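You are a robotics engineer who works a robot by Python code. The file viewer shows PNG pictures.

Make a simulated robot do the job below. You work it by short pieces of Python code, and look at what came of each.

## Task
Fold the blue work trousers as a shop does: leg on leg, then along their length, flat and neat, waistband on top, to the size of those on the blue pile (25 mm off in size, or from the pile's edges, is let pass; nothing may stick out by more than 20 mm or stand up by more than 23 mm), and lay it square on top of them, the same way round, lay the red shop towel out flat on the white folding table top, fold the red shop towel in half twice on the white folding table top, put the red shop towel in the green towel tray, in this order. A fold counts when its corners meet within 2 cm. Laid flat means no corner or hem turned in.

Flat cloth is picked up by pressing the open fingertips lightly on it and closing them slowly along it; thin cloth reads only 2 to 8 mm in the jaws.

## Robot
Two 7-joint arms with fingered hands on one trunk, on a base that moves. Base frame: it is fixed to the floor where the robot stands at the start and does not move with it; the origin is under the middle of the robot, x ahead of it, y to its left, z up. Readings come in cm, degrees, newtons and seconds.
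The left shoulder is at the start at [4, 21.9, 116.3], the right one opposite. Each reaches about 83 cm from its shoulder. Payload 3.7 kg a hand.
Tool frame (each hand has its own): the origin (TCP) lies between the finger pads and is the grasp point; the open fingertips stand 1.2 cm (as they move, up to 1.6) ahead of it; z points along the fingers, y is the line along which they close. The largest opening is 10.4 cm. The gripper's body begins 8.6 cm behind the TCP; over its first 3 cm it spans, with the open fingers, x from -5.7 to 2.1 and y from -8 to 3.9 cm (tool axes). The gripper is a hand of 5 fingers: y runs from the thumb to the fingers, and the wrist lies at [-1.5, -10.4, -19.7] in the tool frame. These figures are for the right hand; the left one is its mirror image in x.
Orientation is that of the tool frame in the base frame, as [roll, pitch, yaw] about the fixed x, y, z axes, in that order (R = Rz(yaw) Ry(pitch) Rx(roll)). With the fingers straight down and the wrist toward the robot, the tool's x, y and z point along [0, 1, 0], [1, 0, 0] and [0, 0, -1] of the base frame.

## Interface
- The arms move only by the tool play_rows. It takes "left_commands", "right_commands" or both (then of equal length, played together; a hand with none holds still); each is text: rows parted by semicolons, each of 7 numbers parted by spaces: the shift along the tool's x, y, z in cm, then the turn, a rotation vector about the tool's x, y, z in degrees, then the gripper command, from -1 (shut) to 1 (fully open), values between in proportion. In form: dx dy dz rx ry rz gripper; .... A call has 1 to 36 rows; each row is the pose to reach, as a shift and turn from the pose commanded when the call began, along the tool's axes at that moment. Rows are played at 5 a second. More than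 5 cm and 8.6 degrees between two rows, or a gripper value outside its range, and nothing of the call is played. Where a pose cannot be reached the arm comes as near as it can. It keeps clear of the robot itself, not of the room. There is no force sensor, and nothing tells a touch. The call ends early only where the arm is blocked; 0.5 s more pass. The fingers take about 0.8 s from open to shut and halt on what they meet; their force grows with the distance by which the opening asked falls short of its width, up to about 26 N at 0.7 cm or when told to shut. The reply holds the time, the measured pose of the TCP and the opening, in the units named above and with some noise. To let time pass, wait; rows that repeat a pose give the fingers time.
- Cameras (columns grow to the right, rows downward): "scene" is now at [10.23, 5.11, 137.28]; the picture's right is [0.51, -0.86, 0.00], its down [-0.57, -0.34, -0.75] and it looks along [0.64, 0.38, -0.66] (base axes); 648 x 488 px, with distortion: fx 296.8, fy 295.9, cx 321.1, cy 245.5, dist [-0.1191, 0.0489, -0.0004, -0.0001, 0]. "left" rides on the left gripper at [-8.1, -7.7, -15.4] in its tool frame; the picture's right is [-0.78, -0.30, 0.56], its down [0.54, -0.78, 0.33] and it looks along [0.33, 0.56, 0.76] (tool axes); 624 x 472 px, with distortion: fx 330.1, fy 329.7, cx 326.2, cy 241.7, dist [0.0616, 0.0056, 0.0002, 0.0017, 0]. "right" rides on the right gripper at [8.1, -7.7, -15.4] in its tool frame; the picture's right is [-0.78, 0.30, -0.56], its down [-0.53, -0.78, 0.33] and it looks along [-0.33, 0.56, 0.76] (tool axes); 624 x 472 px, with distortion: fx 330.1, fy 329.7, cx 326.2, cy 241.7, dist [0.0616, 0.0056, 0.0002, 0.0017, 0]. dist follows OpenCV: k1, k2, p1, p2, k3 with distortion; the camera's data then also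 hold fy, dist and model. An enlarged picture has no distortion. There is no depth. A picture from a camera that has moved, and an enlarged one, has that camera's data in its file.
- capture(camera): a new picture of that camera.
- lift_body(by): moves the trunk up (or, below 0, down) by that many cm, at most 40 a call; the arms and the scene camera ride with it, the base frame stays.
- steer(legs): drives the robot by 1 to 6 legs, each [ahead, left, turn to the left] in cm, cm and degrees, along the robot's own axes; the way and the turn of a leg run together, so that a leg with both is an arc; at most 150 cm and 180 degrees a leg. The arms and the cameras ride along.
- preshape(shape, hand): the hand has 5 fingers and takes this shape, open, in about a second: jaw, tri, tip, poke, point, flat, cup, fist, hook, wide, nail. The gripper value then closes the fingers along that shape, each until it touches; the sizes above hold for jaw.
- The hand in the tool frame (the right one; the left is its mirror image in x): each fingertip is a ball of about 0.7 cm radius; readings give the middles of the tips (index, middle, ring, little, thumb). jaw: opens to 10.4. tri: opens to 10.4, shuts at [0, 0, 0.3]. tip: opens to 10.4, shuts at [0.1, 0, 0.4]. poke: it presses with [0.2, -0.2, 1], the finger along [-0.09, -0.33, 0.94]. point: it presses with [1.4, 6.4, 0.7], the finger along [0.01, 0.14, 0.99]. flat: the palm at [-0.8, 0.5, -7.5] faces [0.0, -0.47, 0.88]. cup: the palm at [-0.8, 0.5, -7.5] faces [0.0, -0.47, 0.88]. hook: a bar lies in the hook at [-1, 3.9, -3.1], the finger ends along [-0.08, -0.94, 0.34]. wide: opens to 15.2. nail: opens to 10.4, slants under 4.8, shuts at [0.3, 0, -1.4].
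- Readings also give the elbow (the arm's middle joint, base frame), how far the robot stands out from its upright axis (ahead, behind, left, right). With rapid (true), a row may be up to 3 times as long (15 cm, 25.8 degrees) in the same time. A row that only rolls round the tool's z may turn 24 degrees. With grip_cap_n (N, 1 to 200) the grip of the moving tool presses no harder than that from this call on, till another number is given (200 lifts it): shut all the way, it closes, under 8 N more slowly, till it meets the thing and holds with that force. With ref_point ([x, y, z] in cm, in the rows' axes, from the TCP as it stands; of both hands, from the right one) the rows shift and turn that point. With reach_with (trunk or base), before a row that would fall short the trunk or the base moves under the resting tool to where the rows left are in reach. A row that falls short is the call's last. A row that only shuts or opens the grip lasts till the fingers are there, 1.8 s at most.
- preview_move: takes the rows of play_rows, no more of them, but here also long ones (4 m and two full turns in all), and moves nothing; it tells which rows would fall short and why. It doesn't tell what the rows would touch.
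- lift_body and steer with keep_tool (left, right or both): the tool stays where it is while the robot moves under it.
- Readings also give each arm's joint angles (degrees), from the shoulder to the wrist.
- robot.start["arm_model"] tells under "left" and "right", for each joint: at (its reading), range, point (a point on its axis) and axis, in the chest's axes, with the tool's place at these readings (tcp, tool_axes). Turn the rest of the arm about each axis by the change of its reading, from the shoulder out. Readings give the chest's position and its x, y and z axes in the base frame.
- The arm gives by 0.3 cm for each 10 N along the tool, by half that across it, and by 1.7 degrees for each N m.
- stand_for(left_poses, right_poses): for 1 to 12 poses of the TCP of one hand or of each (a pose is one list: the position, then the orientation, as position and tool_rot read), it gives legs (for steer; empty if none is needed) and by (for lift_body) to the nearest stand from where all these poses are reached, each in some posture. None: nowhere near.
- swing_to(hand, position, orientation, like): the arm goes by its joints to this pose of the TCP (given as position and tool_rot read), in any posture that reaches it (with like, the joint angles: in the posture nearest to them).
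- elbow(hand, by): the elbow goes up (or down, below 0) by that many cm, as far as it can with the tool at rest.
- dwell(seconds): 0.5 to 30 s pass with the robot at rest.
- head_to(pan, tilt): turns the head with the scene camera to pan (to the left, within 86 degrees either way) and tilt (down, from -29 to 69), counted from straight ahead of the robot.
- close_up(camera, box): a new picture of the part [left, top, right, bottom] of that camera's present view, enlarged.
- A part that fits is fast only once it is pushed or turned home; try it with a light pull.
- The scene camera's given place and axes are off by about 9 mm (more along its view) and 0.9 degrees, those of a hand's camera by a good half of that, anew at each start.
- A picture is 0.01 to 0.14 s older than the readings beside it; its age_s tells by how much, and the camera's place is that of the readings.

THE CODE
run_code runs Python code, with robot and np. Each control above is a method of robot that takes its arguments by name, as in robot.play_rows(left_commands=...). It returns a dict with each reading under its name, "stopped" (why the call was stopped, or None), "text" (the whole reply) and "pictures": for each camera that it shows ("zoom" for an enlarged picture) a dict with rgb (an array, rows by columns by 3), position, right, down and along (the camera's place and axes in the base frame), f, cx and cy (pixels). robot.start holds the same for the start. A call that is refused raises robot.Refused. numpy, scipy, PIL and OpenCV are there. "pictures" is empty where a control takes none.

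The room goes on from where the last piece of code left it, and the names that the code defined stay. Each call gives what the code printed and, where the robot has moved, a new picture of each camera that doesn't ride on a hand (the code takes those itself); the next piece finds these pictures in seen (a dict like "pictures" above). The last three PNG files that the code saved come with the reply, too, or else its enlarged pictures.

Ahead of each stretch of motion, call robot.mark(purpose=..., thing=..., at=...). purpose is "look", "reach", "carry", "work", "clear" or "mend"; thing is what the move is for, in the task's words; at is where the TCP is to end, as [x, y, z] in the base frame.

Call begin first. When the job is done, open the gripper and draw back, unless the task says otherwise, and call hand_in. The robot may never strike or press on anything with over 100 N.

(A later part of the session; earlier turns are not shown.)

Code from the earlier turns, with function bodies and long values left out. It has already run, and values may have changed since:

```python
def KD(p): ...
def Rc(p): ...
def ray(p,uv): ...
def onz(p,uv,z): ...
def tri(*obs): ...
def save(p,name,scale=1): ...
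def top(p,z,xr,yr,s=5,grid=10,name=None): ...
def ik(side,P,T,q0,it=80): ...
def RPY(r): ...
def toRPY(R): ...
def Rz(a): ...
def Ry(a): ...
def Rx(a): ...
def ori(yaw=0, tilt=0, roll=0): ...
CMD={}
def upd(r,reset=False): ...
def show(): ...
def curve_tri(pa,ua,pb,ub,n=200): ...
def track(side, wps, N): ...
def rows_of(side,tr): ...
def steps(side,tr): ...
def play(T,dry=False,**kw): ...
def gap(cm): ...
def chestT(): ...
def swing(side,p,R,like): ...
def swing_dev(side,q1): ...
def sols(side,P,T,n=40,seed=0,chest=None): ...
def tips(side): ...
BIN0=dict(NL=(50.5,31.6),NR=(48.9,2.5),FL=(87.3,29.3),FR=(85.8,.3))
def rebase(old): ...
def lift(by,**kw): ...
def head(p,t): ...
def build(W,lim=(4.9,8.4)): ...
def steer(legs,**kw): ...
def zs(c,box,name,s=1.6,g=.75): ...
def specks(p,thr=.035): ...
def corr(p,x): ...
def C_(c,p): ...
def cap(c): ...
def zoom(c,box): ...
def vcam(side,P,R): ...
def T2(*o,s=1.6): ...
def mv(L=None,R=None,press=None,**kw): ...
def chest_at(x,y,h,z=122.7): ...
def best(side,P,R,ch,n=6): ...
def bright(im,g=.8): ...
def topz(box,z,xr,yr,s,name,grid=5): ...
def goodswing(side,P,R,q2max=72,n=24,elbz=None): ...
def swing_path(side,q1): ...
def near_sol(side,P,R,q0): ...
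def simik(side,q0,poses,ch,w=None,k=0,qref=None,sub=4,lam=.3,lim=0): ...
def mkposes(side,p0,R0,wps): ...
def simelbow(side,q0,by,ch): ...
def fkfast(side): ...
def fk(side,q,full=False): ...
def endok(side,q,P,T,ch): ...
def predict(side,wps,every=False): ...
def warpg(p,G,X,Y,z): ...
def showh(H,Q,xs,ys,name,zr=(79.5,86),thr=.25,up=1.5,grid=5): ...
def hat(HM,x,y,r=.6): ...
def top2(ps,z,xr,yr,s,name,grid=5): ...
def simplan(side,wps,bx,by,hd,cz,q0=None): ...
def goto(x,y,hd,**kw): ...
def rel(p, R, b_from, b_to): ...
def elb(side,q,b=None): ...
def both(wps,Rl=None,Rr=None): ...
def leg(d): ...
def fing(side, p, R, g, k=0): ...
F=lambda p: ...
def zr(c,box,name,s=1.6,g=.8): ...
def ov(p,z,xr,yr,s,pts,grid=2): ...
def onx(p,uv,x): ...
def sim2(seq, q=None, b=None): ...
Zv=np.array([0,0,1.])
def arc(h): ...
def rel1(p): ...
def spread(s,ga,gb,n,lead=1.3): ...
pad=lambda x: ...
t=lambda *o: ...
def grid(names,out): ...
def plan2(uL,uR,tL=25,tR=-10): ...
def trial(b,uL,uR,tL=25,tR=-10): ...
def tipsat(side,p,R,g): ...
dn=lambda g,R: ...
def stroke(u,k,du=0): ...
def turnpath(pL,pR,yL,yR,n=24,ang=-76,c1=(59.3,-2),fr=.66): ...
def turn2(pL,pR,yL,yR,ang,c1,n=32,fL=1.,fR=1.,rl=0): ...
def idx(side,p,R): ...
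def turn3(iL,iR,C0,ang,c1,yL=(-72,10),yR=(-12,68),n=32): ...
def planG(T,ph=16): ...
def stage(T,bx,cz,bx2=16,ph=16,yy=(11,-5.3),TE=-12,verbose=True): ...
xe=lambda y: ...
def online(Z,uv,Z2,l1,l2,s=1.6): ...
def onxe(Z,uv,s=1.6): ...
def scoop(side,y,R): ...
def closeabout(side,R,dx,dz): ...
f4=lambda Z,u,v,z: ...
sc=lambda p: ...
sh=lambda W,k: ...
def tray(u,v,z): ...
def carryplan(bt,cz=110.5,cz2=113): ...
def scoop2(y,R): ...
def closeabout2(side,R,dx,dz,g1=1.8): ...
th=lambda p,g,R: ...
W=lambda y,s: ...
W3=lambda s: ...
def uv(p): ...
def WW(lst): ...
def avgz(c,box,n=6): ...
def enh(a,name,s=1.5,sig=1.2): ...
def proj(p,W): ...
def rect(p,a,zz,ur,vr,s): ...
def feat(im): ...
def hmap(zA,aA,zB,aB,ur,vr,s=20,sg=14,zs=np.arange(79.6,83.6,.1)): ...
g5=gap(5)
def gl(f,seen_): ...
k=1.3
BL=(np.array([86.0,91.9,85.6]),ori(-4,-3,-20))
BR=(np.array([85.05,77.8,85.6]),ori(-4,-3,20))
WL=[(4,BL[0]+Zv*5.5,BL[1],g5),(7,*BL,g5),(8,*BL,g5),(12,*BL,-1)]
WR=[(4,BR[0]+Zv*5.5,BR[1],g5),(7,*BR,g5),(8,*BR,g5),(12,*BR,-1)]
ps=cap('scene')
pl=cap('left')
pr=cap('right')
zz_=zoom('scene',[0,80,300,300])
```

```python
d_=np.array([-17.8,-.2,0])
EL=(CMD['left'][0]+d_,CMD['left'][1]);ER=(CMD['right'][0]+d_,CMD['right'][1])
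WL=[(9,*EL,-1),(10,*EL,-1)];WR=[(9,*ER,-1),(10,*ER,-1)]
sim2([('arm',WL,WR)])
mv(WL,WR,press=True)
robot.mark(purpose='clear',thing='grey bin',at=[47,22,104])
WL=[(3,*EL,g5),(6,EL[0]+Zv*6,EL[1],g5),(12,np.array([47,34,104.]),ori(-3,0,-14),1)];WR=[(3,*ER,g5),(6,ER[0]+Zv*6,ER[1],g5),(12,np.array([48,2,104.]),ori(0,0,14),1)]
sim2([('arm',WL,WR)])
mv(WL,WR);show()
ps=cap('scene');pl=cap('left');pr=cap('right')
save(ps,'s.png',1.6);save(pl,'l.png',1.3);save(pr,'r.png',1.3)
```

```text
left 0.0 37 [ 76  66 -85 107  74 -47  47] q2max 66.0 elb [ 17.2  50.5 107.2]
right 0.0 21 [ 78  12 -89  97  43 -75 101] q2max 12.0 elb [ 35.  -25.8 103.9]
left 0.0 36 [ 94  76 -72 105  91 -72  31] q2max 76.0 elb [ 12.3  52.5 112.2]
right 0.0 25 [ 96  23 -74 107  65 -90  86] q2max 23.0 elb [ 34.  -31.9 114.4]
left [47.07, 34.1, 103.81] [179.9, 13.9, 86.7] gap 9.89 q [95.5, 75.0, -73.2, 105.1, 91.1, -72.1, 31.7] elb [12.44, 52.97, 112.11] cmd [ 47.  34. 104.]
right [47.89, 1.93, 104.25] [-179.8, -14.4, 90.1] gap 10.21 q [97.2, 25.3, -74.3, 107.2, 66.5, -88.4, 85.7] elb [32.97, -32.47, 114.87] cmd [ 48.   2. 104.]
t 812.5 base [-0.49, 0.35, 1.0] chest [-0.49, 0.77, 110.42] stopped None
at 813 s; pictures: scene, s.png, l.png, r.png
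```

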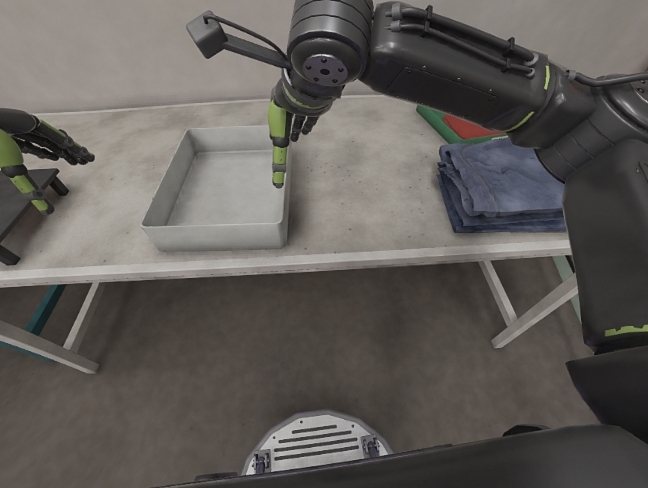

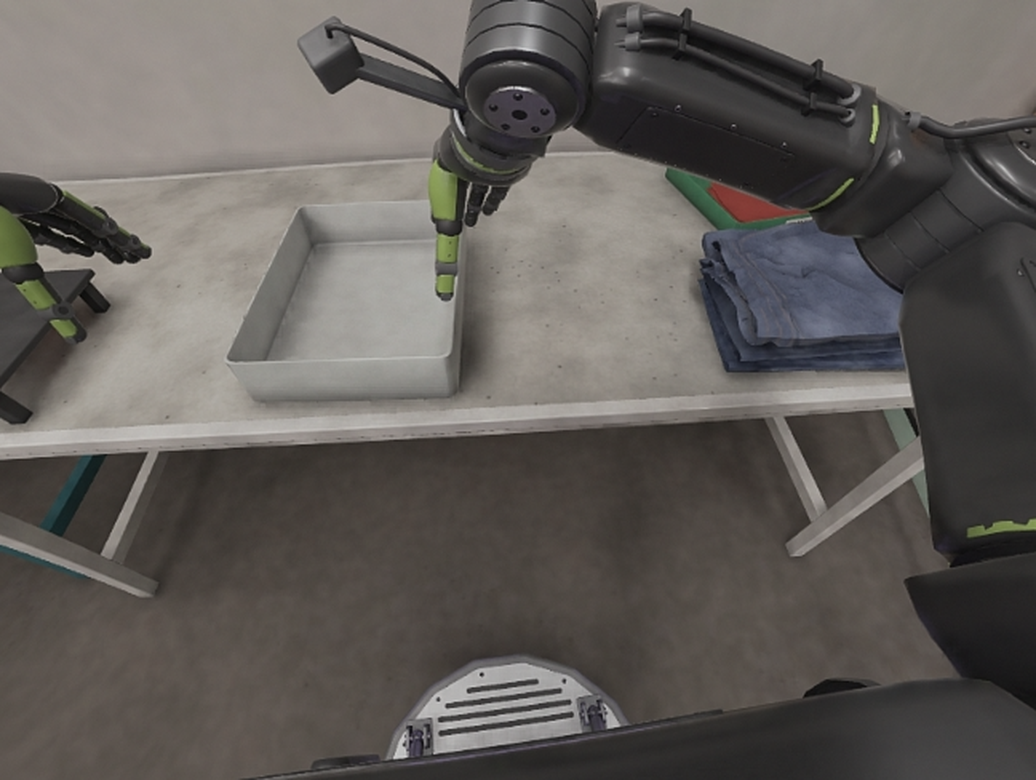

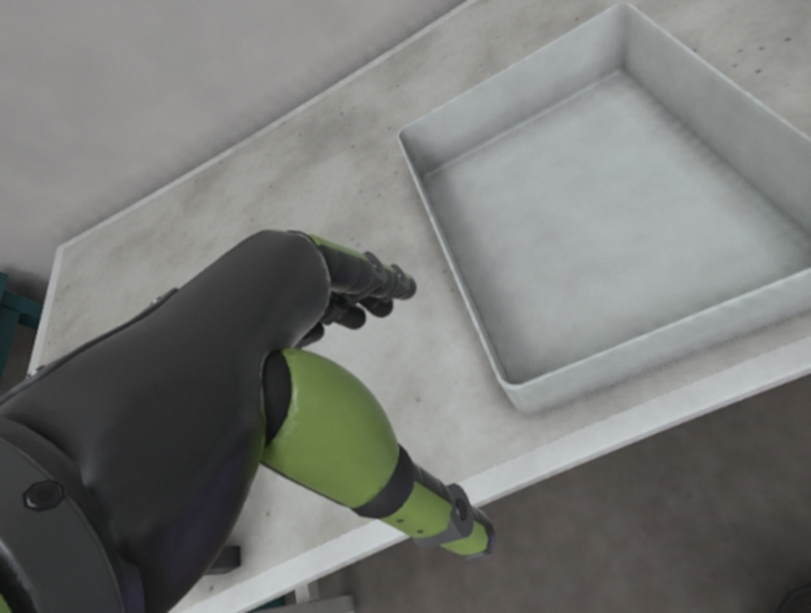

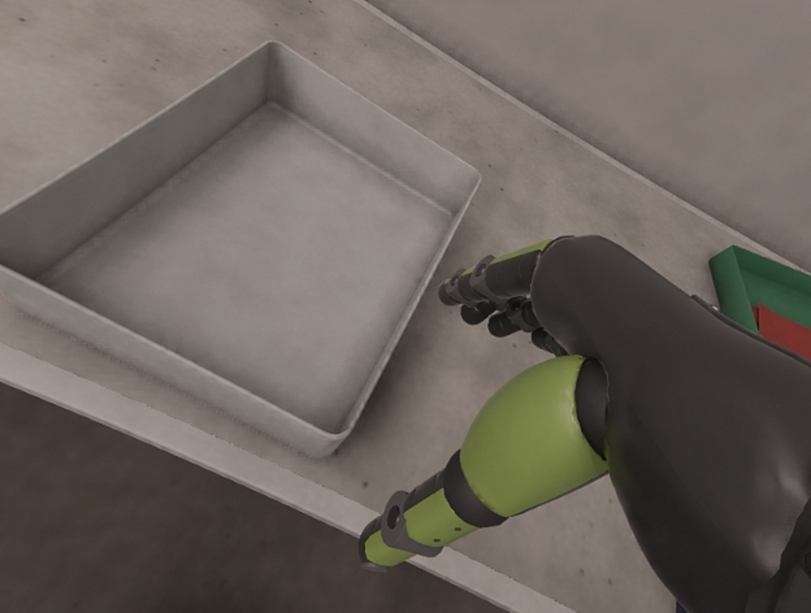

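```python
print('NL',onz(pl,(509/k,385/k),87.8),BIN0['NL']);print('FL',onz(pl,(399/k,134/k),87.8),onz(pr,(272/k,41/k),87.8),BIN0['FL'])
print('NR',onz(pr,(338/k,438/k),87.8),BIN0['NR']);print('FR',onz(pr,(481/k,176/k),87.8),BIN0['FR'])
print('stand far right',onz(ps,(93/1.6,270/1.6),86.8))
z8=zoom('scene',[425,125,580,242]);a=z8['rgb'].astype('f4');save((np.clip(a/170,0,1)**.85*255).astype('u1'),'a.png',1.7)
```

```text
NL [51.42 30.99 87.8 ] (50.5, 31.6)
FL [87.06 28.36 87.8 ] [87.46 28.86 87.8 ] (87.3, 29.3)
NR [48.94  3.45 87.8 ] (48.9, 2.5)
FR [85.2   0.31 87.8 ] (85.8, 0.3)
stand far right [75.89 60.92 86.8 ]
at 813 s; pictures: a.png
```

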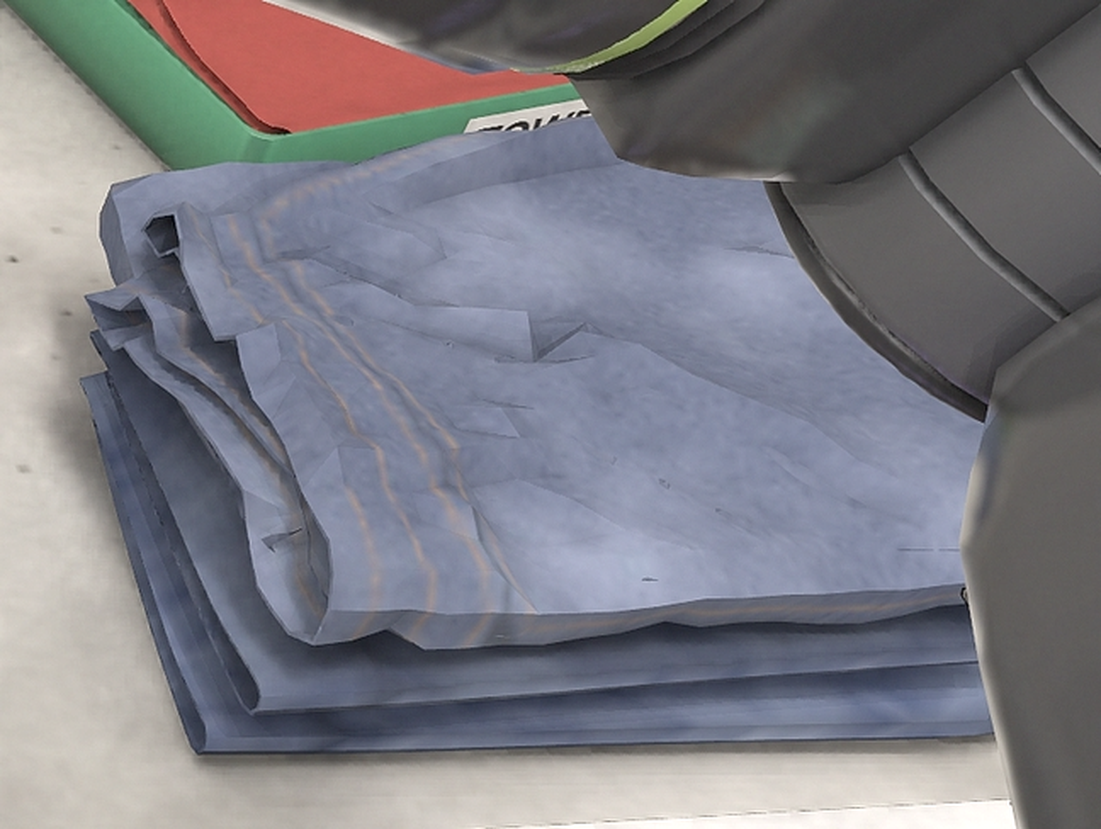

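Request:
hand_in()

```text
Handed in.
```

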